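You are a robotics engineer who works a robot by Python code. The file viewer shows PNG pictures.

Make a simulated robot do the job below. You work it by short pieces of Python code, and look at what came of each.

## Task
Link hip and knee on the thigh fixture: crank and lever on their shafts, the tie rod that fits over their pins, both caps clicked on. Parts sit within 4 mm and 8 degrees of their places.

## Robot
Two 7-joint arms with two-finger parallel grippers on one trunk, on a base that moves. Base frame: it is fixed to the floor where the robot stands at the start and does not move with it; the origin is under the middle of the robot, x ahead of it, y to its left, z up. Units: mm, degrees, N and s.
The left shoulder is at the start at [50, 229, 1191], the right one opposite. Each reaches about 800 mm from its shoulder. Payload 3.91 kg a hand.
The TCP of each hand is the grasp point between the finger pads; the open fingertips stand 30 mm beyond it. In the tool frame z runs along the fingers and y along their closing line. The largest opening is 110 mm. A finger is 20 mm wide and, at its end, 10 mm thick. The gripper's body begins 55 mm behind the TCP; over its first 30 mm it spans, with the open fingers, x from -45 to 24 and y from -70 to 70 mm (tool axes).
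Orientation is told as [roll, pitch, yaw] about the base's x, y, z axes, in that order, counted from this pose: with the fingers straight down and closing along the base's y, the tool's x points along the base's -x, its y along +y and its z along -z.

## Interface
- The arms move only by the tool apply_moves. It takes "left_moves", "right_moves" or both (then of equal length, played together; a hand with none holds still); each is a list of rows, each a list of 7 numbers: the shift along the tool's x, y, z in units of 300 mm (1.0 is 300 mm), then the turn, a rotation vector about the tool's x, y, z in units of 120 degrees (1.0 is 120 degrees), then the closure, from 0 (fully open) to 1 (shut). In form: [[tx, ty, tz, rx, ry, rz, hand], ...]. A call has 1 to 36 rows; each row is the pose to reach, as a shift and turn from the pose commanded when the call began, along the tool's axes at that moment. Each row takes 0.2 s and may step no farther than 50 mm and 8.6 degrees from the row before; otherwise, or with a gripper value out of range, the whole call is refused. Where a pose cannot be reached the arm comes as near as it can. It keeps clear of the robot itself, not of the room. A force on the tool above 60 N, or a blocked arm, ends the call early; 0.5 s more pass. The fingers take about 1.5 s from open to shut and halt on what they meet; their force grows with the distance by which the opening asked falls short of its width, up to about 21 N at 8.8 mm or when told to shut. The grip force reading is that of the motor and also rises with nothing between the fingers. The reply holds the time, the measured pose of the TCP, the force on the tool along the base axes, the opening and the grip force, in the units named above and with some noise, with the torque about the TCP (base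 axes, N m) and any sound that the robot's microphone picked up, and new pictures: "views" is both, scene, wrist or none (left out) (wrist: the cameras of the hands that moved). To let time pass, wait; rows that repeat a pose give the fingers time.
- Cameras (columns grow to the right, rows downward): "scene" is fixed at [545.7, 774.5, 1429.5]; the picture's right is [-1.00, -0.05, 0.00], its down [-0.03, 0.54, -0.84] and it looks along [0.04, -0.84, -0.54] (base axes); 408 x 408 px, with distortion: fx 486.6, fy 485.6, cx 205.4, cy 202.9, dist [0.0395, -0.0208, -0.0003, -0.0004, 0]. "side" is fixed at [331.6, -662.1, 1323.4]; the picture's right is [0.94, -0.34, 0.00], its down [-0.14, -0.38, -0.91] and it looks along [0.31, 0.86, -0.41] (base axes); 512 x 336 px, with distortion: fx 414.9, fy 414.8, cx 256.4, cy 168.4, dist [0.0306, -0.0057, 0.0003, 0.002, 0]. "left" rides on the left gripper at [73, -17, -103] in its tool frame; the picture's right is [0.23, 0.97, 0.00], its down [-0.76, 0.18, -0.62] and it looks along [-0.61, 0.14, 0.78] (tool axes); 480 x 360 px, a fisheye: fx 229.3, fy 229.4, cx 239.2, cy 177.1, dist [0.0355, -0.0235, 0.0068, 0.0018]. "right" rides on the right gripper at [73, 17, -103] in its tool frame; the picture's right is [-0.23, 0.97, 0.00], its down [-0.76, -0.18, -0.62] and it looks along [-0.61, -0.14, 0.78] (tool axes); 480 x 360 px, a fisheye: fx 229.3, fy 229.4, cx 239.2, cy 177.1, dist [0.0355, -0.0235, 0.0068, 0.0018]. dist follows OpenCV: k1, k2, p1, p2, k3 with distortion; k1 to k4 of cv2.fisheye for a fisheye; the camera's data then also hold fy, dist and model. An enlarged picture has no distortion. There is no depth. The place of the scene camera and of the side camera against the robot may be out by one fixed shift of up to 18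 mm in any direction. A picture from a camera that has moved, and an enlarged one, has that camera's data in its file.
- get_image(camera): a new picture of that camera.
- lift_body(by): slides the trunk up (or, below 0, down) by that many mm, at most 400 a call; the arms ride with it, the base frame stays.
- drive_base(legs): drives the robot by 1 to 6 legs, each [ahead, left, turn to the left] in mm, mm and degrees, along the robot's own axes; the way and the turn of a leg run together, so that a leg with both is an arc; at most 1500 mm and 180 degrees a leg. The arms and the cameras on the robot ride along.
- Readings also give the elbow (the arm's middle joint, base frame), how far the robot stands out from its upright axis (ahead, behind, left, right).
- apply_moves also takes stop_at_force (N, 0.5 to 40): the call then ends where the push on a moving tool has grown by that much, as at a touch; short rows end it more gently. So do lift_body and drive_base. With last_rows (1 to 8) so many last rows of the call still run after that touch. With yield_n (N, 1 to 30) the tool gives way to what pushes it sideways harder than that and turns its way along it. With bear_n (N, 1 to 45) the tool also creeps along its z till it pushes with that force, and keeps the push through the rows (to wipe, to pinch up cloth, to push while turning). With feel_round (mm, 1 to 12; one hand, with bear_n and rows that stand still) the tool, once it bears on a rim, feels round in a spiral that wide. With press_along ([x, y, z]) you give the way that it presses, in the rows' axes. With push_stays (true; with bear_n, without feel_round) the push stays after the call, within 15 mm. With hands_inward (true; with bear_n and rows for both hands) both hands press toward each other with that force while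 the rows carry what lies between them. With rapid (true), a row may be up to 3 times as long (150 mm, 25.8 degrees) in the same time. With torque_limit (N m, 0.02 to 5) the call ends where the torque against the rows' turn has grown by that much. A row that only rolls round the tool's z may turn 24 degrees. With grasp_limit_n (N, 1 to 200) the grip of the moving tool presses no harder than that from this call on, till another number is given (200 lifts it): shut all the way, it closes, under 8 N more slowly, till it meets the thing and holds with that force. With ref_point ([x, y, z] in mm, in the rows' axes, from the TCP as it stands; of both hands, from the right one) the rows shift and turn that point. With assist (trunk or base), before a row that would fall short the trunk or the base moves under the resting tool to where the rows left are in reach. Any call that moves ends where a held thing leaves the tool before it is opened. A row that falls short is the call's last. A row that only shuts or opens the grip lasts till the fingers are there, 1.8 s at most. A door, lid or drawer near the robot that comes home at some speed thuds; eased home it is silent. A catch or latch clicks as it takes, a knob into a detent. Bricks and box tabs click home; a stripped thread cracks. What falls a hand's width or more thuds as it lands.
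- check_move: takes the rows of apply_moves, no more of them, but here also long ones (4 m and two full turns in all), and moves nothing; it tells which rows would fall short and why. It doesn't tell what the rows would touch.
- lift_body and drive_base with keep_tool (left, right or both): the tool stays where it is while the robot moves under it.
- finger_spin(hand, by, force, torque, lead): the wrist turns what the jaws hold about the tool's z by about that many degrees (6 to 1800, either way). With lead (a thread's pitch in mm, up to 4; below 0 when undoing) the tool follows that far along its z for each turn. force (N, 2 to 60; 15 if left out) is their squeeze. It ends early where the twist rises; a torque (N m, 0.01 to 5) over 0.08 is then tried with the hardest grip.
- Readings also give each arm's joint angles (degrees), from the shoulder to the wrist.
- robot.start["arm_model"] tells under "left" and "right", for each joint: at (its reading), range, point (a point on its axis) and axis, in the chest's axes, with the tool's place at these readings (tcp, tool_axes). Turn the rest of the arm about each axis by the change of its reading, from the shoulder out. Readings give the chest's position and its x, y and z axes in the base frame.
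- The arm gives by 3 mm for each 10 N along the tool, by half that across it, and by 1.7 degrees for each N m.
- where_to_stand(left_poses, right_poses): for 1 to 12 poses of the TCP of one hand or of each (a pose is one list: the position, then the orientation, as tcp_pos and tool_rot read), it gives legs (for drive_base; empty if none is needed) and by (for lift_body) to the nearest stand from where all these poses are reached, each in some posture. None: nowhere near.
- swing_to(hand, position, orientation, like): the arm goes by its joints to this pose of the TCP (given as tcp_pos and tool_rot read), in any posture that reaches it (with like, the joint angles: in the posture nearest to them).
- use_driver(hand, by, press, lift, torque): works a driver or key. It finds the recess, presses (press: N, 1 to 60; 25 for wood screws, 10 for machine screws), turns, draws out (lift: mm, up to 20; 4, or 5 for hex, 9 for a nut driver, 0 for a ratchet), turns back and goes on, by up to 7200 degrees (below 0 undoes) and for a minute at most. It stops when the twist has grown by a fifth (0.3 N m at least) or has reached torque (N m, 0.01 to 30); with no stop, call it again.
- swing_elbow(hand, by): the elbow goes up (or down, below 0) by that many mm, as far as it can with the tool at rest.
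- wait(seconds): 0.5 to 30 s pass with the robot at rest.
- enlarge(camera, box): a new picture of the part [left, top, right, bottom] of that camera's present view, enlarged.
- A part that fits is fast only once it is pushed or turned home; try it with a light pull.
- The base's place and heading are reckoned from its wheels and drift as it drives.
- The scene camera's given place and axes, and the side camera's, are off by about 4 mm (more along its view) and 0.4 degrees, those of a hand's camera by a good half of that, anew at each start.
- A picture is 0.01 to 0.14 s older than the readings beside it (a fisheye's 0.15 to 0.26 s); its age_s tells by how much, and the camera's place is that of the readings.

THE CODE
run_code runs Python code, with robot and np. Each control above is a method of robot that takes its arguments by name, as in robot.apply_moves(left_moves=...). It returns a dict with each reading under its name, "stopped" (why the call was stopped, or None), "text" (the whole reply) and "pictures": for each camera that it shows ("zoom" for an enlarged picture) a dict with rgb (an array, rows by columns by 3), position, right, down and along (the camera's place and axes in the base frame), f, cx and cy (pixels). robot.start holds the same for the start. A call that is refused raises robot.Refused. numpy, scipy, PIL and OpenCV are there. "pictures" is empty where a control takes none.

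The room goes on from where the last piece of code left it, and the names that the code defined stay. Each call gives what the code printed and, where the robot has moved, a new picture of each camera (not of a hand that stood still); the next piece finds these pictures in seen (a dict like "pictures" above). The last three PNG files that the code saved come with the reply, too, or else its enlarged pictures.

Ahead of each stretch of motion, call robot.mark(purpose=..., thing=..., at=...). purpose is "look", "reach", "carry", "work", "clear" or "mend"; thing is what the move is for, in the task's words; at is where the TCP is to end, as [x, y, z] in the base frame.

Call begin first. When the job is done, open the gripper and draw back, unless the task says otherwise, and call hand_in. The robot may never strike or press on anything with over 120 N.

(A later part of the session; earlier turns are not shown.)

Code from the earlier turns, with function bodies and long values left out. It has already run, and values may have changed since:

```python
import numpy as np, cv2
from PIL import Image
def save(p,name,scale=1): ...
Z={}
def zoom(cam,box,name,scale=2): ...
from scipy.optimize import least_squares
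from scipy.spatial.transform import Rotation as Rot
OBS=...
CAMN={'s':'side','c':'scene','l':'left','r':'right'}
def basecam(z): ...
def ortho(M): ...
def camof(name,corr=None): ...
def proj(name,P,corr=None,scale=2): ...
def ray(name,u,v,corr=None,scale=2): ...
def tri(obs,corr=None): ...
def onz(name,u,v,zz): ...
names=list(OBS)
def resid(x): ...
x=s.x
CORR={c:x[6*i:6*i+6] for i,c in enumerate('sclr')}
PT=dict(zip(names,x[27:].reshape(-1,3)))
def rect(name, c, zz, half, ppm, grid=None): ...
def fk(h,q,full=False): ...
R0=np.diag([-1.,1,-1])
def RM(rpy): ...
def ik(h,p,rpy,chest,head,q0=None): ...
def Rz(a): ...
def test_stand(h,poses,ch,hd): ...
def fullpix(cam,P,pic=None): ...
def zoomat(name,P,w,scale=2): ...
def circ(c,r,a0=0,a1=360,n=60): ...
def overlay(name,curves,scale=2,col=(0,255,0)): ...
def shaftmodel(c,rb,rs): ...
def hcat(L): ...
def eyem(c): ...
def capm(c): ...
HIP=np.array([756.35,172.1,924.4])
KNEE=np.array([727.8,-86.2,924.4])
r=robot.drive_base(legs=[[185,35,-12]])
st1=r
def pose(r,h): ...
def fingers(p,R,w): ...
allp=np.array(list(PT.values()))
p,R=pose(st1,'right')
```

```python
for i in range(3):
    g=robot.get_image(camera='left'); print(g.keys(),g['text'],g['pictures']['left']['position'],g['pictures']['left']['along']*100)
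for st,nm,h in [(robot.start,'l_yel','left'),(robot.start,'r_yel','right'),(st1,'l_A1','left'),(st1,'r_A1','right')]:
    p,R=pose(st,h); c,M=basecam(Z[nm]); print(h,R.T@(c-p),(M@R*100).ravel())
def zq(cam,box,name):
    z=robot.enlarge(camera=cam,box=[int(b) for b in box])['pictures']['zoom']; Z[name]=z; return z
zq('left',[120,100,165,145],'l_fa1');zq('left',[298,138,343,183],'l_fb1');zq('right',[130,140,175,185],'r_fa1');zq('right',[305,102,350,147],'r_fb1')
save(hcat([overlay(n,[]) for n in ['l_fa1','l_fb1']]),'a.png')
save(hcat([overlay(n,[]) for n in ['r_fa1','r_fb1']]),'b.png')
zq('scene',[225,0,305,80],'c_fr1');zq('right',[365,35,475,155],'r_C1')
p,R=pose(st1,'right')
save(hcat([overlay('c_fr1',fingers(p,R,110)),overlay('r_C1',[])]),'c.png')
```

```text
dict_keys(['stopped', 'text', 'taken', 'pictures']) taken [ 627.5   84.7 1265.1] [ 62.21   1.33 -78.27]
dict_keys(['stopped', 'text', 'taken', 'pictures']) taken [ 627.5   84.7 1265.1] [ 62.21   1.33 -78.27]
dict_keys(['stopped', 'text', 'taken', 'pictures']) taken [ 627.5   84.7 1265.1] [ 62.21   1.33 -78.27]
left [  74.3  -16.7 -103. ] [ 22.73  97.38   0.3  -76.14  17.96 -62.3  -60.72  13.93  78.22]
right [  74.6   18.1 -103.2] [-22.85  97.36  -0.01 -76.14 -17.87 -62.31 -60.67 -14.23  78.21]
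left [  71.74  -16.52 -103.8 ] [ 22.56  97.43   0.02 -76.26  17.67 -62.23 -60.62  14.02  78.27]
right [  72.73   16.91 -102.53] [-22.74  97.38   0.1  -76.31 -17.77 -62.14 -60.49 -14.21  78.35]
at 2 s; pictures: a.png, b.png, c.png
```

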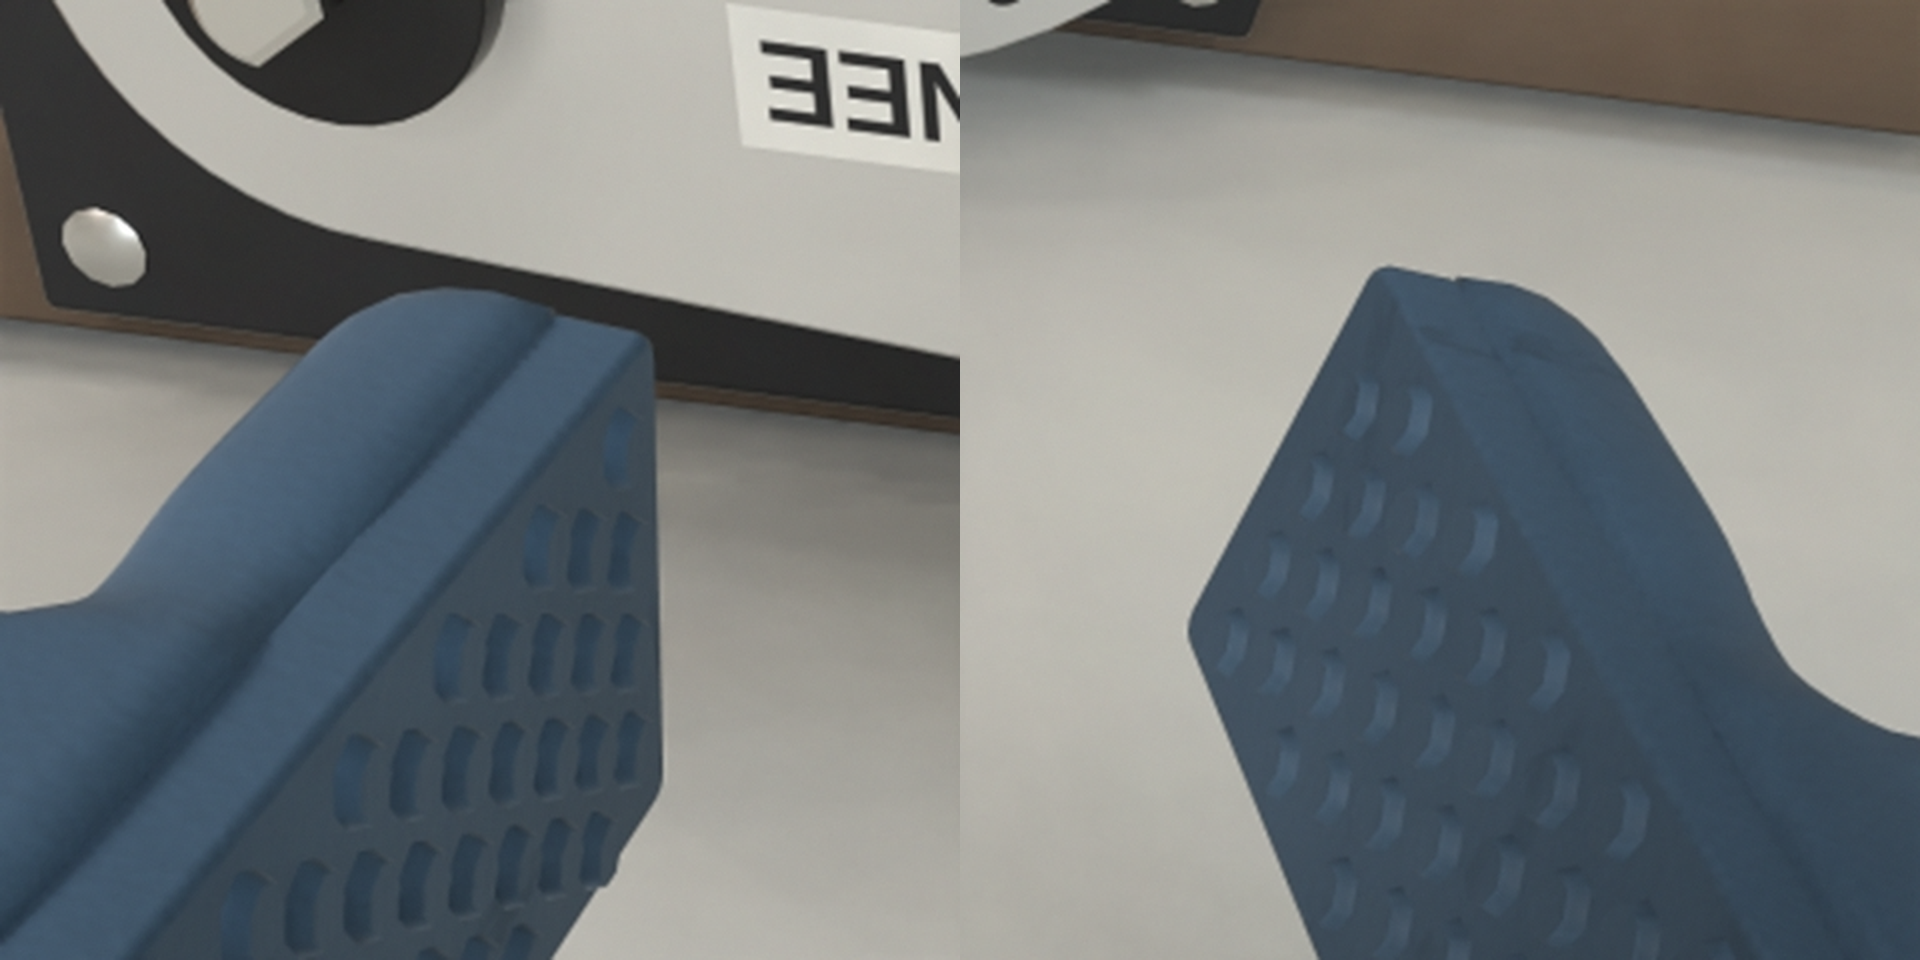

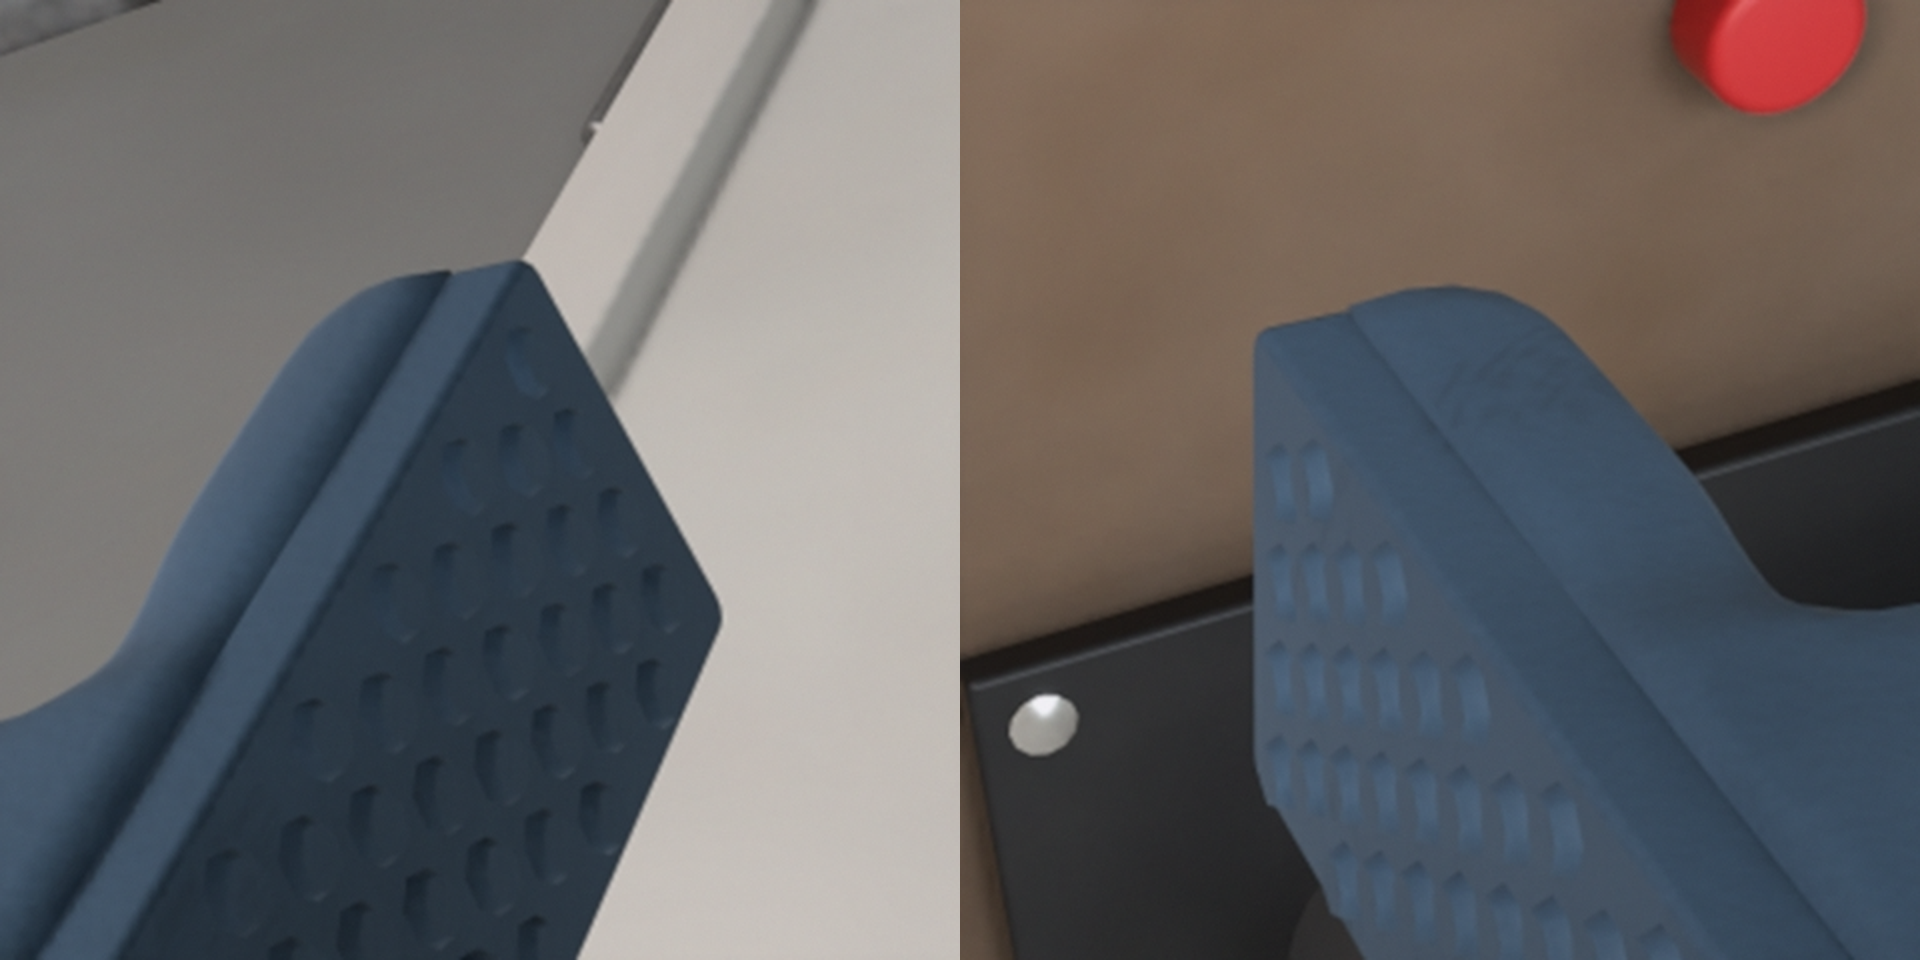

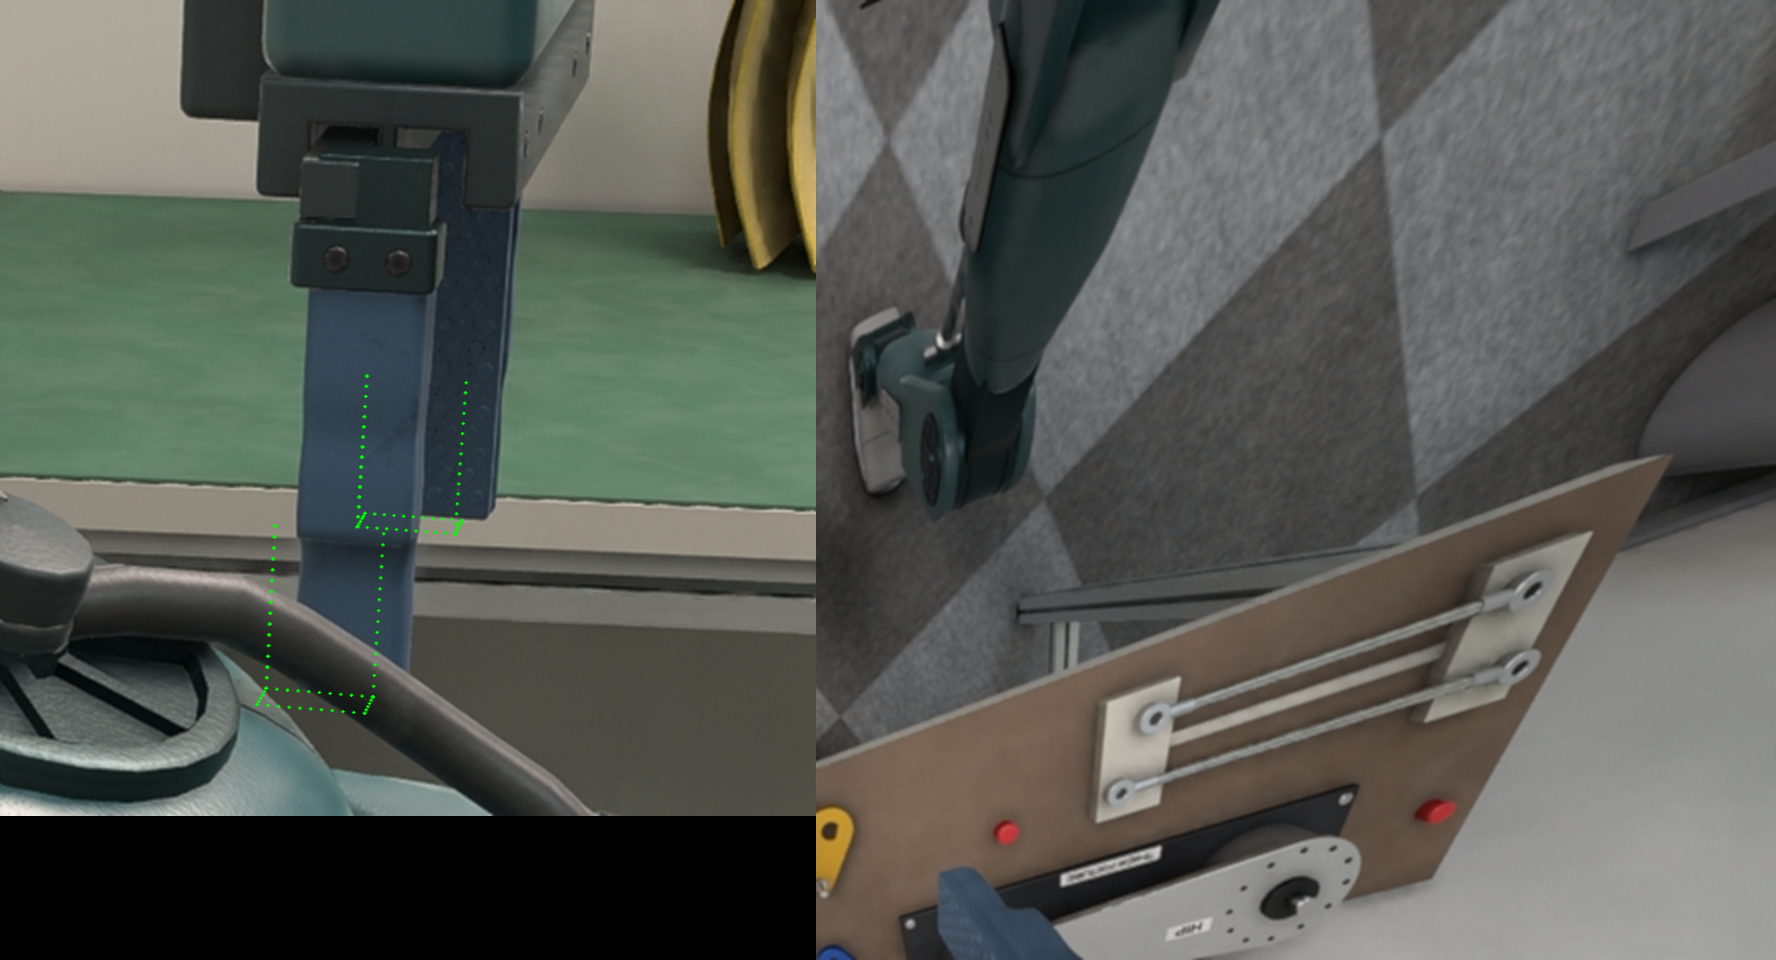

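```python
MNT={}
for h,sg in [('l',1),('r',-1)]:
    M=ortho(np.array([[0.2272*sg,0.9738,0],[-0.7621,0.1778*sg,-0.6225],[-0.6062,0.1414*sg,0.7826]])); MNT[h]=(np.array([73.04,-17.04*sg,-103.1]),M)
def toolof(z,h):
    c,M=basecam(z);M=ortho(M); R=M.T@MNT[h][1]; return c-R@MNT[h][0],R
def tool(hand):
    return toolof(robot.get_image(camera=hand)['pictures'][hand],hand[0])
def rpy(R): return Rot.from_matrix(R@R0.T).as_euler('xyz',degrees=True)
for nm in ['l_yel','r_yel','l_A1','r_A1']:
    p,R=toolof(Z[nm],nm[0]);print(nm,p,rpy(R))
PRE={'l_yel','l_blue','l_rodA','l_rodB','l_hip','r_yel','r_capA','r_rodB'}
add={'ypin':[('l_A1',201,238),('r_A1',292,495)],'bpin':[('l_A1',377,611),('r_A1',411,756)],'yhole':[('l_A1',243,78),('r_A1',307,334)],'bhole':[('l_A1',309,498),('r_A1',314,670)],
'knee':[('l_A1',572,656)],'capA':[('l_A1',683,342),('r_A1',762,339),('r_B1',218,804)],'capB':[('l_B1',544,648),('r_B1',634,785)],'hip':[('l_B1',304,685)],
'LA':[('l_A1',886,349),('l_B1',54,293),('r_B1',328,766)],'SA':[('l_A1',944,186),('l_B1',113,125),('r_B1',362,692)],'LB':[('l_B1',656,395),('r_B1',712,643)],'SB':[('l_B1',685,234),('r_B1',724,568)],
'rivK':[('l_A1',492,484),('r_A1',514,573)],'rivH':[('l_B1',428,548),('r_B1',545,771)],'tNR':[('r_A1',57,250)],'tFR':[('l_A1',318,696),('r_A1',276,854)],'tNL':[('l_B1',884,115),('r_B1',860,438)],
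'bB1':[('l_B1',774,181),('r_B1',783,513)],'bB2':[('l_B1',639,461)],'bB3':[('l_B1',538,444)],'bA1':[('l_A1',868,97),('l_B1',36,33)],'bA2':[('l_A1',856,415),('l_B1',22,361)],'bA3':[('l_B1',137,380)],
'sc1':[('l_B1',207.5,658.5)],'sc2':[('l_B1',210.5,703)],'sc3':[('l_B1',322,576)]}
OB2={n:OBS[n]+add.get(n,[]) for n in names}
# refined shaft centres from the overlays
for n,C in [('hip',HIP),('knee',KNEE)]:
    OB2[n]=[(k+'_'+n+'b',*proj(k+'_'+n+'b',C)[0]) for k in 'sc']+add[n]
FH=[('l_fa1',1,-1,653,333),('l_fa1',-1,-1,663,790),('l_fb1',1,1,418,262),('l_fb1',-1,1,225,630),('r_fa1',1,-1,529,257),('r_fa1',-1,-1,725,616),('r_fb1',1,1,294,331),('r_fb1',-1,1,294,774)]
FF=[('s_f1','l_A1',1,1,350,336.5),('s_f1','l_A1',-1,1,463,332),('c_f1','l_A1',-1,-1,526,328),('c_f1','l_A1',1,-1,640,340),('c_fr1','r_A1',1,-1,489,520),('s_hand','l_yel',1,1,614,324),('c_hand','l_yel',-1,-1,294,589)]
OLD=dict(CORR=CORR,PT=PT,HIP=HIP,KNEE=KNEE)
def resid2(x,verbose=False):
    corr={c:x[6*i:6*i+6] for i,c in enumerate('sclr')}; D=x[24:27]; fg=x[27:30]
    P=x[30:].reshape(-1,3); r=[]; RD=Rz(D[2]); tD=np.array([D[0],D[1],0])
    for n,Pn in zip(names,P):
        for o in OB2[n]:
            Q=RD.T@(Pn-tD) if o[0] in PRE else Pn
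            e=proj(o[0],Q,corr)[0]-o[1:]; r+=list(e/1.2)
            if verbose and np.abs(e).max()>2: print(n,o[0],e)
    for nm,sx,sy,u,v in FH:
        p,R=toolof(Z[nm],nm[0]); e=proj(nm,p+R@(fg*[sx,sy,1]),corr)[0]-[u,v]; r+=list(e/3)
        if verbose: print(nm,e)
    for nm,hn,sx,sy,u,v in FF:
        p,R=toolof(Z[hn],hn[0]);Q=p+R@(fg*[sx,sy,1])
        if hn in PRE: Q=RD@Q+tD
        e=proj(nm,Q,corr)[0]-[u,v]; r+=list(e/1.5)
        if verbose: print(nm,e)
    for c in 'sc': r+=list(corr[c][:3]/20)+list(corr[c][3:]/0.6)
    for c in 'lr': r+=list(corr[c][:3]/2)+list(corr[c][3:]/0.3)
    r+=list(D/[10,10,1])+list((fg-[9.6,55,30])/0.3)
    d=dict(zip(names,P))
    for grp in [['tNR','tFR','tNL'],['LA','SA','LB','SB'],['capA','capB'],['rivK','rivH'],['ypin','bpin'],['hip','knee'],['bB1','bB2','bB3','bA1','bA2','bA3']]:
        zz=np.array([d[g][2] for g in grp]); r+=list((zz-zz.mean())/0.3)
    return np.array(r)
x2=least_squares(resid2,np.r_[x[:24],0,0,0,9.6,55,30,x[27:]],loss='soft_l1',x_scale='jac',max_nfev=25).x
resid2(x2,True)
CORR={c:x2[6*i:6*i+6] for i,c in enumerate('sclr')}; print(CORR,x2[24:30])
PT=dict(zip(names,x2[30:].reshape(-1,3)))
for n in names: print(n,PT[n],PT[n]-OLD['PT'][n])
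print('L',np.linalg.norm(PT['LA']-PT['LB']),'S',np.linalg.norm(PT['SA']-PT['SB']),'HK',np.linalg.norm(PT['hip']-PT['knee']))
```

```text
l_yel [ 483.47  174.36 1162.25] [-0.16 -0.07  0.01]
r_yel [ 317.6  -150.75 1186.36] [-0.01 -0.05 -0.07]
l_A1 [ 702.46   86.3  1161.98] [ -0.01   0.01 -11.89]
r_A1 [ 472.69 -198.44 1185.92] [ -0.04  -0.01 -12.01]
ypin s_yel [2.21 0.09]
ypin c_yel [ 0.68 -2.1 ]
ypin l_yel [ 2.86 -0.82]
ypin l_blue [ 2.92 -0.55]
ypin l_A1 [-1.58 -4.73]
bpin l_A1 [-2.27 -1.73]
bpin r_A1 [3.71 0.89]
yhole c_yel [ 3.76 -1.13]
yhole l_yel [5.82 0.47]
yhole r_yel [-2.59 -0.49]
yhole r_A1 [ 2.4  -0.32]
bhole l_A1 [-3.62 -0.87]
bhole r_A1 [2.98 1.03]
knee l_A1 [-2.27 -1.69]
capA l_rodA [0.14 2.02]
capA r_A1 [5.8  0.96]
capB s_hip [-0.27 25.21]
capB l_rodB [15.68 -7.81]
capB r_rodB [ 1.82 -7.49]
capB l_B1 [ 2.41 -0.08]
capB r_B1 [ 3.45 -3.14]
LB l_B1 [-4.11 -0.24]
SB l_B1 [-3.91  0.24]
rivK l_blue [ 2.4  -0.44]
rivK r_A1 [ 2.32 -0.01]
rivH c_capB [454.92 -97.28]
rivH s_hip [42.41 84.24]
rivH l_rodB [91.54  7.56]
rivH l_hip [119.47   8.42]
rivH l_B1 [21.04 25.52]
rivH r_B1 [ 0.39 -2.73]
tNR l_yel [ 4.62 -4.25]
tNR r_yel [-3.17  0.63]
tFR l_A1 [-3.41 -0.89]
tFR r_A1 [2.83 0.36]
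tNL s_rodB [-2.22 -0.35]
tNL l_B1 [-6.9   0.61]
bB1 s_rodB [-0.46 -4.77]
bB1 l_B1 [-5.49  0.02]
bB2 l_B1 [-3.51 -1.68]
bB3 l_B1 [-2.72 -1.2 ]
bA3 l_B1 [-1.26 -2.17]
sc3 l_B1 [-0.35 -2.34]
l_fa1 [0.05 5.29]
l_fa1 [-1.13  9.26]
l_fb1 [24.89  9.08]
l_fb1 [22.74 11.04]
r_fa1 [-0.03  2.08]
r_fa1 [0.88 1.4 ]
r_fb1 [-3.97 -1.13]
r_fb1 [ 0.57 -0.71]
s_f1 [13.95 -0.81]
s_f1 [19.08 -0.12]
c_f1 [-23.7   -0.39]
c_f1 [-20.02  -0.46]
c_fr1 [-10.81  -4.25]
s_hand [8.77 0.81]
c_hand [-12.93   1.45]
{'s': array([  4.04, -10.37,   5.42,   0.03,   0.14,  -0.03]), 'c': array([ -2.24, -10.79,  -4.82,   0.2 ,  -0.33,  -0.17]), 'l': array([ 1.4 ,  0.66,  0.45, -0.46, -0.46, -0.14]), 'r': array([ 3.14, -0.21, -3.91, -0.2 ,  0.22,  0.  ])} [ 7.17  1.35 -0.01 10.02 57.48 29.46]
ypin [ 593.29 -193.56  885.66] [ 3.87  3.27 -0.24]
bpin [ 723.64 -189.47  885.28] [ 3.39  3.58 -0.46]
yhole [ 549.97 -169.12  864.19] [ 3.83  3.32 -0.28]
bhole [ 680.23 -214.18  864.4 ] [ 3.47  3.49 -0.34]
hip [759.14 174.23 924.26] [2.92 1.68 0.1 ]
knee [731.04 -82.97 923.94] [ 3.42  3.32 -0.42]
capA [619.14 -26.83 864.73] [ 3.62  2.98 -0.28]
capB [762.24 320.28 857.85] [ 5.37  7.49 -7.16]
LA [619.7   59.41 874.33] [ 3.61  2.68 -0.03]
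SA [572.27  82.67 874.28] [3.72 2.61 0.05]
LB [647.71 316.03 874.65] [3.06 1.71 0.37]
SB [596.4  303.84 874.74] [3.33 1.94 0.42]
rivK [ 672.88 -127.7   860.95] [ 3.61  3.27 -0.45]
rivH [732.36 267.94 830.13] [ 22.39  29.89 -30.99]
tNR [ 491.5  -236.91  852.47] [3.37 2.99 0.04]
tFR [ 778.23 -268.11  851.93] [ 3.2   3.84 -0.46]
tNL [559.12 375.55 852.27] [ 3.6   2.41 -0.07]
bB1 [579.59 335.87 864.85] [3.36 1.79 0.76]
bB2 [672.81 325.65 864.5 ] [2.93 1.6  0.4 ]
bB3 [667.45 276.87 864.4 ] [3.02 1.91 0.37]
bA1 [548.99  54.8  864.05] [3.73 2.6  0.06]
bA2 [642.27  44.79 864.25] [ 3.52  2.68 -0.01]
bA3 [647.62  93.69 864.3 ] [3.4  2.63 0.12]
sc1 [754.42 130.68 905.04] [ 2.85  2.48 -0.12]
sc2 [776.72 134.15 905.03] [ 2.74  2.47 -0.14]
sc3 [715.77 179.01 905.16] [ 2.98  2.27 -0.  ]
L 258.1403984597651 S 222.47988159283253 HK 258.72870306912125
at 2 s; pictures: none, as the robot has not moved
```

```python
import time;t0=time.time()
sol=least_squares(resid2,np.r_[x[:24],0,0,0,9.6,55,30,x[27:]],method='lm',max_nfev=1500); x2=sol.x; print(sol.status,sol.cost,time.time()-t0)
resid2(x2,True)
CORR={c:x2[6*i:6*i+6] for i,c in enumerate('sclr')}; print(CORR,x2[24:30])
PT=dict(zip(names,x2[30:].reshape(-1,3)))
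for n in names: print(n,PT[n],PT[n]-OLD['PT'][n])
print('L',np.linalg.norm(PT['LA']-PT['LB']),'S',np.linalg.norm(PT['SA']-PT['SB']),'HK',np.linalg.norm(PT['hip']-PT['knee']))
```

```text
2 22980.008160515106 3.7892377376556396
ypin s_yel [ 5.64 -0.52]
ypin c_yel [4.17 3.55]
ypin r_yel [ 3.96 -0.49]
ypin l_A1 [-3.71 -6.2 ]
bpin c_knee [-2.66  0.63]
bpin l_blue [-2.91 -0.92]
bpin r_A1 [3.56 0.7 ]
yhole s_yel [ 8.26 -1.81]
yhole c_yel [7.57 6.11]
yhole l_A1 [-4.96 -6.85]
bhole c_knee [-1.27  3.62]
bhole l_blue [-3.95 -3.52]
bhole r_yel [ 3.18 -1.25]
bhole l_A1 [-2.87 -0.53]
bhole r_A1 [3.66 1.05]
hip s_hipb [-10.97   6.91]
hip c_hipb [-11.76  -6.23]
hip l_B1 [-6.25 -4.79]
knee s_kneeb [-5.32  3.1 ]
knee c_kneeb [-5.6  -5.16]
capA c_rodA [-0.32  4.26]
capA r_capA [-3.26  2.12]
capA l_A1 [-0.67 -3.84]
capB c_capB [-13.04  -7.07]
capB s_hip [-23.57   5.07]
capB l_rodB [ -1.75 -28.81]
capB r_rodB [ 3.5  -3.27]
capB l_B1 [-0.78 -7.9 ]
capB r_B1 [ 7.02 -8.09]
LA c_rodA [-2.47  0.59]
LA s_rodA [-1.   -4.31]
LA l_rodA [-2.93  0.59]
LA l_A1 [-0.36 -2.59]
LA l_B1 [-0.99 -2.75]
SA s_rodA [ 0.08 -4.22]
SA l_rodA [-2.41  3.41]
SA l_A1 [-0.76 -2.71]
SA l_B1 [-0.58 -2.96]
SA r_B1 [-4.13  0.7 ]
LB c_rodB [-8.08  9.13]
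LB s_rodB [-13.38 -11.76]
LB l_rodB [-17.74  -9.23]
LB r_rodB [-2.64  5.82]
LB l_B1 [-7.07 -3.22]
LB r_B1 [ 2.61 -4.5 ]
SB c_rodB [-4.16 10.76]
SB s_rodB [-12.34 -11.27]
SB l_rodB [-16.02  -2.93]
SB r_rodB [-4.22  5.81]
SB l_B1 [-5.16 -2.52]
SB r_B1 [ 1.18 -4.55]
rivK c_knee [-7.44 19.17]
rivK l_blue [ 6.9  -6.38]
rivK r_yel [-6.46 -5.02]
rivK r_capA [-4.95 -3.89]
rivK s_plate [ 6.96 14.12]
rivK l_A1 [2.37 0.29]
rivK r_A1 [-3.04 -1.39]
rivH c_capB [ 58.25 -11.63]
rivH s_hip [131.    49.66]
rivH l_rodB [71.29 52.11]
rivH l_hip [92.73 67.25]
rivH l_B1 [14.16 56.7 ]
rivH r_B1 [-0.44 11.5 ]
tNR l_yel [-1.8  -5.33]
tNR r_yel [4.9  1.97]
tNR r_A1 [1.98 6.84]
tFR c_knee [-4.9   2.82]
tFR l_blue [-5.25 -5.46]
tFR r_A1 [5.49 0.1 ]
tNL s_rodB [-9.85  2.21]
tNL l_rodB [-2.77  5.86]
tNL r_rodB [ 0.34 -2.92]
tNL l_B1 [-7.01 10.46]
tNL r_B1 [ 0.55 -9.27]
bB1 c_rodB [-5.31 12.02]
bB1 s_rodB [-13.61 -15.16]
bB1 l_rodB [-19.99  -4.15]
bB1 r_rodB [-4.43  3.95]
bB1 l_B1 [-7.1  -3.88]
bB1 r_B1 [ 0.74 -8.07]
bB2 c_rodB [-10.01   8.83]
bB2 s_rodB [-14.77 -13.52]
bB2 l_rodB [-19.82 -12.19]
bB2 r_rodB [-2.03  4.22]
bB2 l_B1 [-7.06 -5.79]
bB3 c_rodB [-9.01  8.12]
bB3 s_rodB [-12.15 -12.23]
bB3 l_rodB [-14.76  -9.38]
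bB3 r_rodB [-4.54  4.32]
bB3 l_B1 [-5.2  -4.47]
bA1 s_rodA [ 2.47 -4.37]
bA1 l_rodA [-2.21  2.95]
bA1 l_A1 [-0.73 -3.65]
bA1 l_B1 [-1.93 -3.71]
bA2 c_rodA [-3.54 -0.21]
bA2 s_rodA [-0.42 -4.46]
bA2 l_rodA [-3.02 -1.85]
bA2 l_A1 [-0.21 -3.3 ]
bA2 l_B1 [ 0.23 -3.42]
bA3 c_rodA [-4.62  1.72]
bA3 s_rodA [-2.82 -5.81]
bA3 l_rodA [-5.96 -3.54]
bA3 l_B1 [-1.83 -4.16]
sc1 c_hip [-13.59  -0.41]
sc1 s_hip [-6.69 -7.09]
sc1 l_hip [ -7.43 -14.48]
sc1 l_B1 [-0.85 -3.05]
sc2 c_hip [-14.12  -1.01]
sc2 s_hip [-6.76 -7.81]
sc2 l_hip [ -7.89 -16.4 ]
sc2 l_B1 [-1.15 -3.76]
sc3 c_hip [-12.65   1.92]
sc3 s_hip [-8.13 -8.73]
sc3 l_hip [ -9.39 -12.57]
sc3 l_B1 [-1.3  -2.94]
l_fa1 [12.91 27.08]
l_fa1 [11.73 19.62]
l_fb1 [-6.39 -2.12]
l_fb1 [ -5.92 -14.21]
r_fa1 [-3.58 11.7 ]
r_fa1 [-0.03 10.39]
r_fb1 [ -0.86 -13.88]
r_fb1 [  6.02 -12.5 ]
s_f1 [-5.14 16.99]
s_f1 [ 0.89 17.65]
c_f1 [  7.7  -11.35]
c_f1 [ 12.11 -10.81]
c_fr1 [  6.46 -13.77]
s_hand [-1.64  7.07]
c_hand [ 4.1  -1.66]
{'s': array([  2.25,  -9.2 , -10.39,  -0.01,  -0.05,  -0.05]), 'c': array([  1.72, -14.9 , -20.08,   0.78,   0.09,   0.03]), 'l': array([-1.77, -3.1 , -6.77,  1.17, -1.55, -0.68]), 'r': array([ 2.87,  0.22, -7.51, -0.26,  0.18, -0.42])} [ 2.07 -2.75  0.48 10.3  59.27 30.21]
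ypin [ 597.15 -192.94  877.23] [ 7.72  3.9  -8.67]
bpin [ 731.03 -189.26  877.13] [10.79  3.78 -8.6 ]
yhole [ 552.84 -167.97  855.45] [ 6.7   4.46 -9.03]
bhole [ 686.81 -214.08  855.08] [10.06  3.59 -9.66]
hip [764.9  179.67 920.15] [ 8.67  7.12 -4.02]
knee [737.52 -81.12 918.13] [ 9.91  5.17 -6.22]
capA [622.82 -23.32 857.86] [ 7.31  6.49 -7.14]
capB [765.81 331.18 856.16] [ 8.93 18.39 -8.86]
LA [622.95  64.06 869.05] [ 6.85  7.32 -5.31]
SA [574.31  87.5  869.14] [ 5.76  7.43 -5.08]
LB [649.98 326.54 871.82] [ 5.33 12.22 -2.46]
SB [597.52 313.79 871.72] [ 4.45 11.9  -2.6 ]
rivK [ 680.   -126.83  848.84] [ 10.73   4.14 -12.57]
rivH [757.78 282.86 824.08] [ 47.81  44.81 -37.04]
tNR [ 494.73 -237.76  840.15] [  6.6    2.14 -12.28]
tFR [ 788.23 -269.22  841.41] [ 13.2    2.73 -10.98]
tNL [562.03 395.6  842.13] [  6.5   22.46 -10.21]
bB1 [580.12 346.44 861.79] [ 3.89 12.36 -2.3 ]
bB2 [675.6  336.58 861.59] [ 5.72 12.53 -2.51]
bB3 [670.6  286.76 860.81] [ 6.17 11.8  -3.22]
bA1 [550.84  59.14 858.39] [ 5.59  6.94 -5.6 ]
bA2 [646.23  49.35 858.58] [ 7.47  7.25 -5.68]
bA3 [651.39  99.12 858.98] [ 7.17  8.07 -5.2 ]
sc1 [760.88 137.15 901.05] [ 9.31  8.95 -4.11]
sc2 [783.72 140.78 901.16] [ 9.74  9.1  -4.01]
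sc3 [720.84 186.49 901.65] [ 8.05  9.74 -3.52]
L 263.88849983298115 S 227.49814096937922 HK 262.2291493115691
at 2 s; pictures: none, as the robot has not moved
```

```python
for n in ['capB','rivH']: OB2[n]=[o for o in OB2[n] if o[0]!='c_capB']
OB2['capB'].append(('c_capB',*proj('c_capB',OLD['PT']['capB'],OLD['CORR'])[0]))
OB2['rivH'].append(('c_capB',*proj('c_capB',OLD['PT']['rivH'],OLD['CORR'])[0]))
sol=least_squares(resid2,np.r_[x[:24],0,0,0,9.6,55,30,x[27:]],method='lm',max_nfev=3000); x2=sol.x; print(sol.status,sol.cost)
resid2(x2,True)
CORR={c:x2[6*i:6*i+6] for i,c in enumerate('sclr')}; print(CORR,x2[24:30])
PT=dict(zip(names,x2[30:].reshape(-1,3)))
for n in names: print(n,PT[n],PT[n]-OLD['PT'][n])
print('L',np.linalg.norm(PT['LA']-PT['LB']),'S',np.linalg.norm(PT['SA']-PT['SB']),'HK',np.linalg.norm(PT['hip']-PT['knee']))
```

```text
2 194.49859205986868
ypin l_A1 [-2.98 -3.52]
bpin l_A1 [-2.41 -0.16]
bpin r_A1 [3.33 2.04]
yhole l_yel [3.11 0.51]
yhole r_yel [-3.42  0.48]
yhole l_A1 [-2.33 -0.91]
yhole r_A1 [2.55 0.68]
bhole l_A1 [-3.72  0.56]
bhole r_A1 [2.95 2.02]
capA r_A1 [6.08 1.33]
capB r_rodB [-0.77  2.34]
capB r_B1 [ 5.16 -0.99]
LB l_B1 [-2.17  0.92]
LB r_B1 [2.66 0.46]
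SB r_B1 [2.53 0.67]
rivK r_A1 [2.78 0.57]
tNR l_yel [ 2.4  -3.48]
tNR r_yel [-1.96  2.16]
tNR r_A1 [2.39 1.75]
tFR l_A1 [-3.08  0.1 ]
tFR r_A1 [2.46 1.16]
tNL l_rodB [1.58 2.39]
tNL r_rodB [-2.04 -1.  ]
tNL l_B1 [-3.45  0.29]
tNL r_B1 [ 1.99 -2.75]
bB1 l_B1 [-2.93  0.2 ]
bB3 r_rodB [-2.23 -1.18]
l_fa1 [-0.96  2.56]
l_fa1 [-1.62  1.81]
l_fb1 [1.12 0.46]
l_fb1 [ 1.57 -1.56]
r_fa1 [3.33 1.48]
r_fa1 [ 3.87 -0.3 ]
r_fb1 [-5.09 -2.92]
r_fb1 [-1.18 -4.43]
s_f1 [-2.02 -1.49]
s_f1 [ 0.67 -1.01]
c_f1 [ 0.2 -1.1]
c_f1 [ 0.91 -1.11]
c_fr1 [ 0.37 -0.58]
s_hand [4.16 1.89]
c_hand [-3.41  1.87]
{'s': array([ 8.35, -9.54,  3.26,  0.04,  0.25, -0.15]), 'c': array([ -5.81, -10.53, -10.78,   0.31,  -0.38,  -0.02]), 'l': array([ 1.69, -0.43,  2.39, -0.13, -0.53, -0.15]), 'r': array([ 2.46, -1.18, -0.85, -0.06,  0.04, -0.1 ])} [ 6.77  0.34  0.06  9.81 56.34 29.94]
ypin [ 596.29 -193.77  882.65] [ 6.86  3.07 -3.25]
bpin [ 727.33 -189.88  882.18] [ 7.08  3.17 -3.56]
yhole [ 552.75 -169.26  861.3 ] [ 6.61  3.17 -3.17]
bhole [ 683.75 -214.49  861.14] [ 7.    3.18 -3.6 ]
hip [762.96 175.9  921.56] [ 6.74  3.35 -2.6 ]
knee [734.8  -82.85 921.2 ] [ 7.18  3.44 -3.16]
capA [621.96 -26.51 861.94] [ 6.44  3.3  -3.06]
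capB [763.18 316.93 862.13] [ 6.31  4.13 -2.89]
LA [622.48  60.2  871.6 ] [ 6.39  3.47 -2.75]
SA [574.75  83.5  871.62] [ 6.2   3.44 -2.61]
LB [650.58 318.42 871.87] [ 5.93  4.09 -2.41]
SB [598.9  305.89 872.02] [ 5.83  3.99 -2.3 ]
rivK [ 676.02 -127.52  858.16] [ 6.75  3.45 -3.24]
rivH [716.22 242.01 858.29] [ 6.25  3.96 -2.83]
tNR [ 494.41 -236.86  849.38] [ 6.28  3.04 -3.04]
tFR [ 782.3  -268.71  848.57] [ 7.27  3.24 -3.81]
tNL [561.46 377.85 849.62] [ 5.93  4.72 -2.72]
bB1 [582.   338.16 861.85] [ 5.76  4.08 -2.24]
bB2 [675.88 328.26 861.65] [ 5.99  4.21 -2.45]
bB3 [670.49 279.07 861.53] [ 6.05  4.11 -2.51]
bA1 [551.43  55.58 861.38] [ 6.18  3.38 -2.62]
bA2 [645.21  45.57 861.41] [ 6.46  3.47 -2.84]
bA3 [650.59  94.7  861.41] [ 6.36  3.65 -2.77]
sc1 [758.2  131.94 902.21] [ 6.63  3.74 -2.95]
sc2 [780.66 135.47 902.17] [ 6.68  3.79 -3.  ]
sc3 [719.25 180.5  902.39] [ 6.46  3.75 -2.77]
L 259.7348088607379 S 223.6935909902869 HK 260.2792621437206
at 2 s; pictures: none, as the robot has not moved
```

```python
SHOT={}
def avgpose(st,hand,z):
    p1,R1=pose(st,hand);p2,R2=toolof(z,hand[0]); return (p1+p2)/2,ortho(R1+R2)
for n in Z:
    if n[0] in 'lr': Z[n]['shot']=n[0]+('1' if n.endswith('1') else '0')
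S0={'l0':avgpose(robot.start,'left',Z['l_yel']),'r0':avgpose(robot.start,'right',Z['r_yel']),'l1':avgpose(st1,'left',Z['l_A1']),'r1':avgpose(st1,'right',Z['r_A1'])}
SHOT.update(S0)
FIX={k:(basecam(Z[k+'_yel'])[0],ortho(basecam(Z[k+'_yel'])[1])) for k in 'sc'}
def rv(v): return cv2.Rodrigues(np.radians(np.array(v,float)))[0]
def camof(name,corr=None):
    z=Z[name]; k=name[0]; c=(corr or CORR)[k]
    if k in 'sc': p,M=FIX[k]
    else:
        tp,tR=SHOT[z['shot']]; p=tp+tR@MNT[k][0]; M=MNT[k][1]@tR.T
    return p+M.T@c[:3], rv(c[3:])@M, z
sk=list(S0)
def resid3(x,verbose=False):
    corr={c:x[6*i:6*i+6] for i,c in enumerate('sclr')}; D=x[24:27]; fg=x[27:30]; S=x[30:54].reshape(4,6)
    P=x[54:].reshape(-1,3); r=[]; RD=Rz(D[2]); tD=np.array([D[0],D[1],0])
    for k,s_ in zip(sk,S):
        p,R=S0[k]; p=p+s_[:3];R=rv(s_[3:])@R
        SHOT[k]=(RD@p+tD,RD@R) if k[1]=='0' else (p,R)
        r+=list(s_[:3]/0.45)+list(s_[3:]/0.07)
    for n,Pn in zip(names,P):
        for o in OB2[n]:
            e=proj(o[0],Pn,corr)[0]-o[1:]; r+=list(e/1.2)
            if verbose and np.abs(e).max()>2: print(n,o[0],e)
    for nm,sx,sy,u,v in FH:
        p,R=SHOT[Z[nm]['shot']]; e=proj(nm,p+R@(fg*[sx,sy,1]),corr)[0]-[u,v]; r+=list(e/3)
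        if verbose: print(nm,e)
    for nm,hn,sx,sy,u,v in FF:
        p,R=SHOT[Z[hn]['shot']]
        e=proj(nm,p+R@(fg*[sx,sy,1]),corr)[0]-[u,v]; r+=list(e/1.5)
        if verbose: print(nm,e)
    for c in 'sc': r+=list(corr[c][:3]/20)+list(corr[c][3:]/0.6)
    for c in 'lr': r+=list(corr[c][:3]/2)+list(corr[c][3:]/0.3)
    r+=list(D/[10,10,1])+list((fg-[9.6,55,30])/[.3,1,.3])
    d=dict(zip(names,P))
    for grp in [['tNR','tFR','tNL'],['LA','SA','LB','SB'],['capA','capB'],['rivK','rivH'],['ypin','bpin'],['hip','knee'],['bB1','bB2','bB3','bA1','bA2','bA3']]:
        zz=np.array([d[g][2] for g in grp]); r+=list((zz-zz.mean())/0.2)
    return np.array(r)
sol=least_squares(resid3,np.r_[x2[:30],np.zeros(24),x2[30:]],method='lm',max_nfev=3000); x3=sol.x; print(sol.status,sol.cost)
resid3(x3,True)
CORR={c:x3[6*i:6*i+6] for i,c in enumerate('sclr')}; print(CORR,x3[24:30]);print(x3[30:54].reshape(4,6))
PT=dict(zip(names,x3[54:].reshape(-1,3)))
for n in names: print(n,PT[n],PT[n]-OLD['PT'][n])
print('L',np.linalg.norm(PT['LA']-PT['LB']),'S',np.linalg.norm(PT['SA']-PT['SB']),'HK',np.linalg.norm(PT['hip']-PT['knee']))
for k in sk: print(k,SHOT[k][0],rpy(SHOT[k][1]))
```

```text
2 71.84487558463978
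ypin l_A1 [-0.34 -2.01]
capA l_rodA [-1.79  2.19]
capA r_A1 [3.06 0.44]
capB r_rodB [-0.07  2.52]
capB l_B1 [2.12 0.67]
capB r_B1 [ 2.62 -0.76]
tNL l_rodB [0.15 2.11]
l_fa1 [0.02 0.6 ]
l_fa1 [-0.09 -0.95]
l_fb1 [-0.53  0.73]
l_fb1 [-0.19 -1.39]
r_fa1 [-0.3   0.62]
r_fa1 [ 0.73 -0.41]
r_fb1 [-0.98  0.15]
r_fb1 [ 1.22 -0.78]
s_f1 [-2.05 -1.44]
s_f1 [ 0.64 -0.63]
c_f1 [-0.34  0.25]
c_f1 [0.49 0.01]
c_fr1 [ 0.31 -0.53]
s_hand [3.74 1.36]
c_hand [-2.25  2.13]
{'s': array([ 8.16, -9.76,  4.29,  0.06,  0.25, -0.02]), 'c': array([-4.82, -9.44, -8.24,  0.19, -0.33, -0.07]), 'l': array([ 2.3 , -0.62,  2.6 , -0.05, -0.34, -0.05]), 'r': array([ 2.21, -1.78, -0.19,  0.1 , -0.06, -0.02])} [ 5.85 -0.9   0.09  9.8  56.18 29.93]
[[-0.18  0.08 -0.26  0.05 -0.04  0.02]
 [ 0.2  -0.08 -0.22 -0.01  0.01 -0.06]
 [ 0.03  0.01  0.4  -0.06  0.05 -0.03]
 [-0.05 -0.01  0.07  0.01 -0.02  0.04]]
ypin [ 596.25 -194.27  883.7 ] [ 6.82  2.57 -2.21]
bpin [ 727.   -190.19  883.47] [ 6.76  2.85 -2.27]
yhole [ 552.82 -169.96  862.37] [ 6.68  2.48 -2.1 ]
bhole [ 683.56 -214.88  862.47] [ 6.81  2.79 -2.28]
hip [762.3  174.98 922.24] [ 6.08  2.43 -1.92]
knee [734.34 -83.35 922.18] [ 6.73  2.95 -2.18]
capA [621.86 -27.33 862.8 ] [ 6.34  2.48 -2.2 ]
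capB [762.48 315.63 862.83] [ 5.61  2.83 -2.19]
LA [622.29  59.29 872.28] [ 6.19  2.56 -2.07]
SA [574.65  82.53 872.23] [ 6.1   2.47 -2.  ]
LB [650.2  317.03 872.3 ] [ 5.55  2.71 -1.98]
SB [598.66 304.48 872.35] [ 5.59  2.58 -1.97]
rivK [ 675.88 -128.22  859.22] [ 6.62  2.75 -2.18]
rivH [715.71 240.88 859.06] [ 5.74  2.83 -2.06]
tNR [ 494.97 -237.58  850.16] [ 6.83  2.31 -2.27]
tFR [ 781.97 -268.87  850.06] [ 6.94  3.08 -2.33]
tNL [561.22 376.05 850.09] [ 5.69  2.91 -2.25]
bB1 [581.8  336.66 862.15] [ 5.56  2.58 -1.94]
bB2 [675.47 326.8  862.1 ] [ 5.58  2.75 -2.  ]
bB3 [670.11 277.7  862.04] [ 5.68  2.74 -2.  ]
bA1 [551.38  54.6  862.01] [ 6.13  2.4  -1.99]
bA2 [644.99  44.65 862.14] [ 6.24  2.55 -2.12]
bA3 [650.35  93.73 862.1 ] [ 6.12  2.67 -2.08]
sc1 [757.63 131.07 903.  ] [ 6.05  2.87 -2.16]
sc2 [780.02 134.6  903.  ] [ 6.04  2.93 -2.17]
sc3 [718.74 179.52 903.04] [ 5.95  2.77 -2.12]
L 259.24269832711593 S 223.24606910049525 HK 259.83126895420304
l0 [ 489.42  174.3  1162.01] [-0.03 -0.07  0.12]
r0 [ 324.65 -151.69 1186.06] [-0.02 -0.02  0.  ]
l1 [ 701.81   86.26 1162.04] [ -0.08   0.04 -11.88]
r1 [ 472.59 -198.33 1186.33] [ -0.    -0.07 -11.97]
at 2 s; pictures: none, as the robot has not moved
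```

```python
HIP=PT['hip'].copy();KNEE=PT['knee'].copy();TZ=850.15
from scipy.special import comb
CMD={'left':np.r_[SHOT['l1'][0],-11.9,110.],'right':np.r_[SHOT['r1'][0],-11.95,110.]}   # x,y,z,yaw,opening
def bez(ctrl,t):
    ctrl=np.array(ctrl,float);n=len(ctrl)-1
    return sum(comb(n,i)*(t**i*(1-t)**(n-i))[:,None]*ctrl[i] for i in range(n+1))
def ease(n,a=0.3):
    t=(np.arange(n*20)+.5)/(n*20); v=np.minimum(1,np.minimum(t,1-t)/a); v=np.sin(v*np.pi/2)
    s=np.cumsum(v);return (s/s[-1])[19::20]
def path(h,ctrl,n=None,vmax=42,wmax=8.3,nmin=2):
    C=[CMD[h]]+[np.array(c,float) for c in ctrl]
    tt=np.linspace(0,1,600);B=bez(C,tt)
    ds=np.maximum(np.linalg.norm(np.diff(B[:,:3],axis=0),axis=1)/vmax,np.abs(np.diff(B[:,3]))/wmax)+1e-9
    s=np.r_[0,np.cumsum(ds)]
    if n is None:
        n=nmin
        while np.diff(np.r_[0,ease(n)]).max()*s[-1]>1: n+=1
    return bez(C,np.interp(ease(n)*s[-1],s,tt))
def torows(h,P):
    c=CMD[h];R=RM([0,0,c[3]])
    return [list(R.T@(p[:3]-c[:3])/300)+[0,0,-(p[3]-c[3])/120,float(np.clip(1-p[4]/110,0,1))] for p in np.array(P,float)]
def pad(Ps):
    n=max(len(P) for P in Ps.values()); return {h:np.vstack([P]+[P[-1:]]*(n-len(P))) for h,P in Ps.items()}
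def chk(**Ps):
    Ps=pad({h:np.array(P,float) for h,P in Ps.items()}); return robot.check_move(**{h+'_moves':torows(h,P) for h,P in Ps.items()})['text']
def go(left=None,right=None,**kw):
    global last
    Ps=pad({h:np.array(P,float) for h,P in [('left',left),('right',right)] if P is not None})
    r=robot.apply_moves(**{h+'_moves':torows(h,P) for h,P in Ps.items()},**kw); last=r
    for h,P in Ps.items():
        CMD[h]=P[-1].copy()
        print(h,'n',len(P),'cmd',CMD[h],'pos',r[h+'_tcp_pos'],r[h+'_tool_rot'],'F',r[h+'_force'],'T',r[h+'_wrist_torque'],'w',r[h+'_gripper_width'],r[h+'_gripper_force'],'q',r[h+'_joint angles'])
    print('t',r['time'],'stopped:',r['stopped'],{k:v for k,v in r.items() if k not in st1 and k!='pictures'})
    return r
dY=PT['ypin']-PT['yhole'];aY=np.degrees(np.arctan2(dY[1],dY[0]));print(aY)
yh=PT['yhole']
PL=path('left',[[630,0,1100,45,90],[yh[0],yh[1],1010,aY+180-15,62],[yh[0],yh[1],918,aY+180,62]])
PR=path('right',[[425,-345,1085,-60,110]],n=12)
print(len(PL),chk(left=PL,right=PR))
```

```text
-29.235493867173354
26 every row is in reach
at 2 s; pictures: scene, side
```

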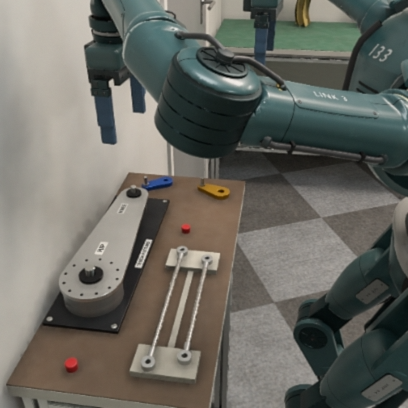

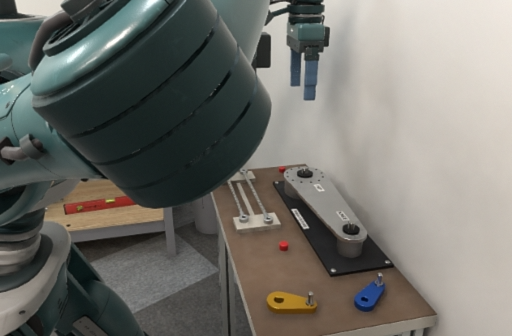

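```python
robot.mark(purpose='reach',thing='crank',at=[float(v) for v in PL[-1,:3]])
r=go(left=PL,right=PR)
def shot(hand,key):
    global CUR
    z=robot.get_image(camera=hand)['pictures'][hand]; SHOT[key]=avgpose(last,hand,z); CUR[hand[0]]=key
    print(key,SHOT[key][0],rpy(SHOT[key][1]),'cam-only',toolof(z,hand[0])[0]); return SHOT[key]
CUR={}
def za(name,P,w):
    cam=CAMN[name[0]];uv,sh=fullpix(cam,P); h=round(w*(336/512 if cam=='side' else 1))
    l=np.clip(round(uv[0]-w/2),0,sh[1]-w);t=np.clip(round(uv[1]-h/2),0,sh[0]-h)
    z=zq(cam,[l,t,l+w,t+h],name); z['shot']=CUR.get(name[0]); return z
def levermodel(c,ang,rh,rb,flat,R=None):
    # c: bore centre on the top face
    L=[circ([0,0,-.6],rh,85,275,30),circ([0,0,-12],rh,85,275,30),circ([0,0,-.7],rb,flat+45,flat+315,24),circ([50,0,3],7,n=24),circ([50,0,21],2.9,n=14),circ([50,0,-.6],10.5,-80,80,14)]
    L.append(np.linspace(L[2][0],L[2][-1],8))
    R=Rz(ang) if R is None else R
    return [np.array(c)+l@R.T for l in L]
p,R=shot('left','l2')
za('l_y2',(yh+PT['ypin'])/2,150)
M=levermodel(yh,aY,20,8.25,90)
za('c_y2',yh+[10,0,20],70);za('s_y2',yh+[10,0,20],90)
F=fingers(p,R,r['left_gripper_width']+2.3)
save(overlay('l_y2',M+F),'a.png');save(hcat([overlay(n,M+F) for n in ['s_y2','c_y2']]),'b.png')
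```

```text
left n 26 cmd [ 552.82 -169.96  918.    150.76   62.  ] pos [552.9, -169.4, 919.2] [-0.2, -0.3, 150.9] F [0.6, -0.9, 0.2] T [-0.01, -0.01, 0.01] w 63.8 0.0 q [94.0, -6.6, -109.6, 81.9, -82.8, 71.0, 69.3]
right n 26 cmd [ 425. -345. 1085.  -60.  110.] pos [424.0, -344.9, 1084.2] [0.2, 0.1, -59.9] F [0.8, -0.6, 0.1] T [-0.04, 0.01, -0.02] w 110.0 0.1 q [103.5, 81.2, -84.4, 134.0, -75.2, 101.8, -77.6]
t 7.4 stopped: None {"left joints allow a turn about the tool's z of": [240.0, -100.0], "right joints allow a turn about the tool's z of": [250.0, -90.0]}
l2 [ 553.39 -169.62  918.91] [ -0.1   -0.24 150.83] cam-only [ 553.88 -169.83  918.62]
at 7 s; pictures: scene, right, left, side, a.png, b.png
```

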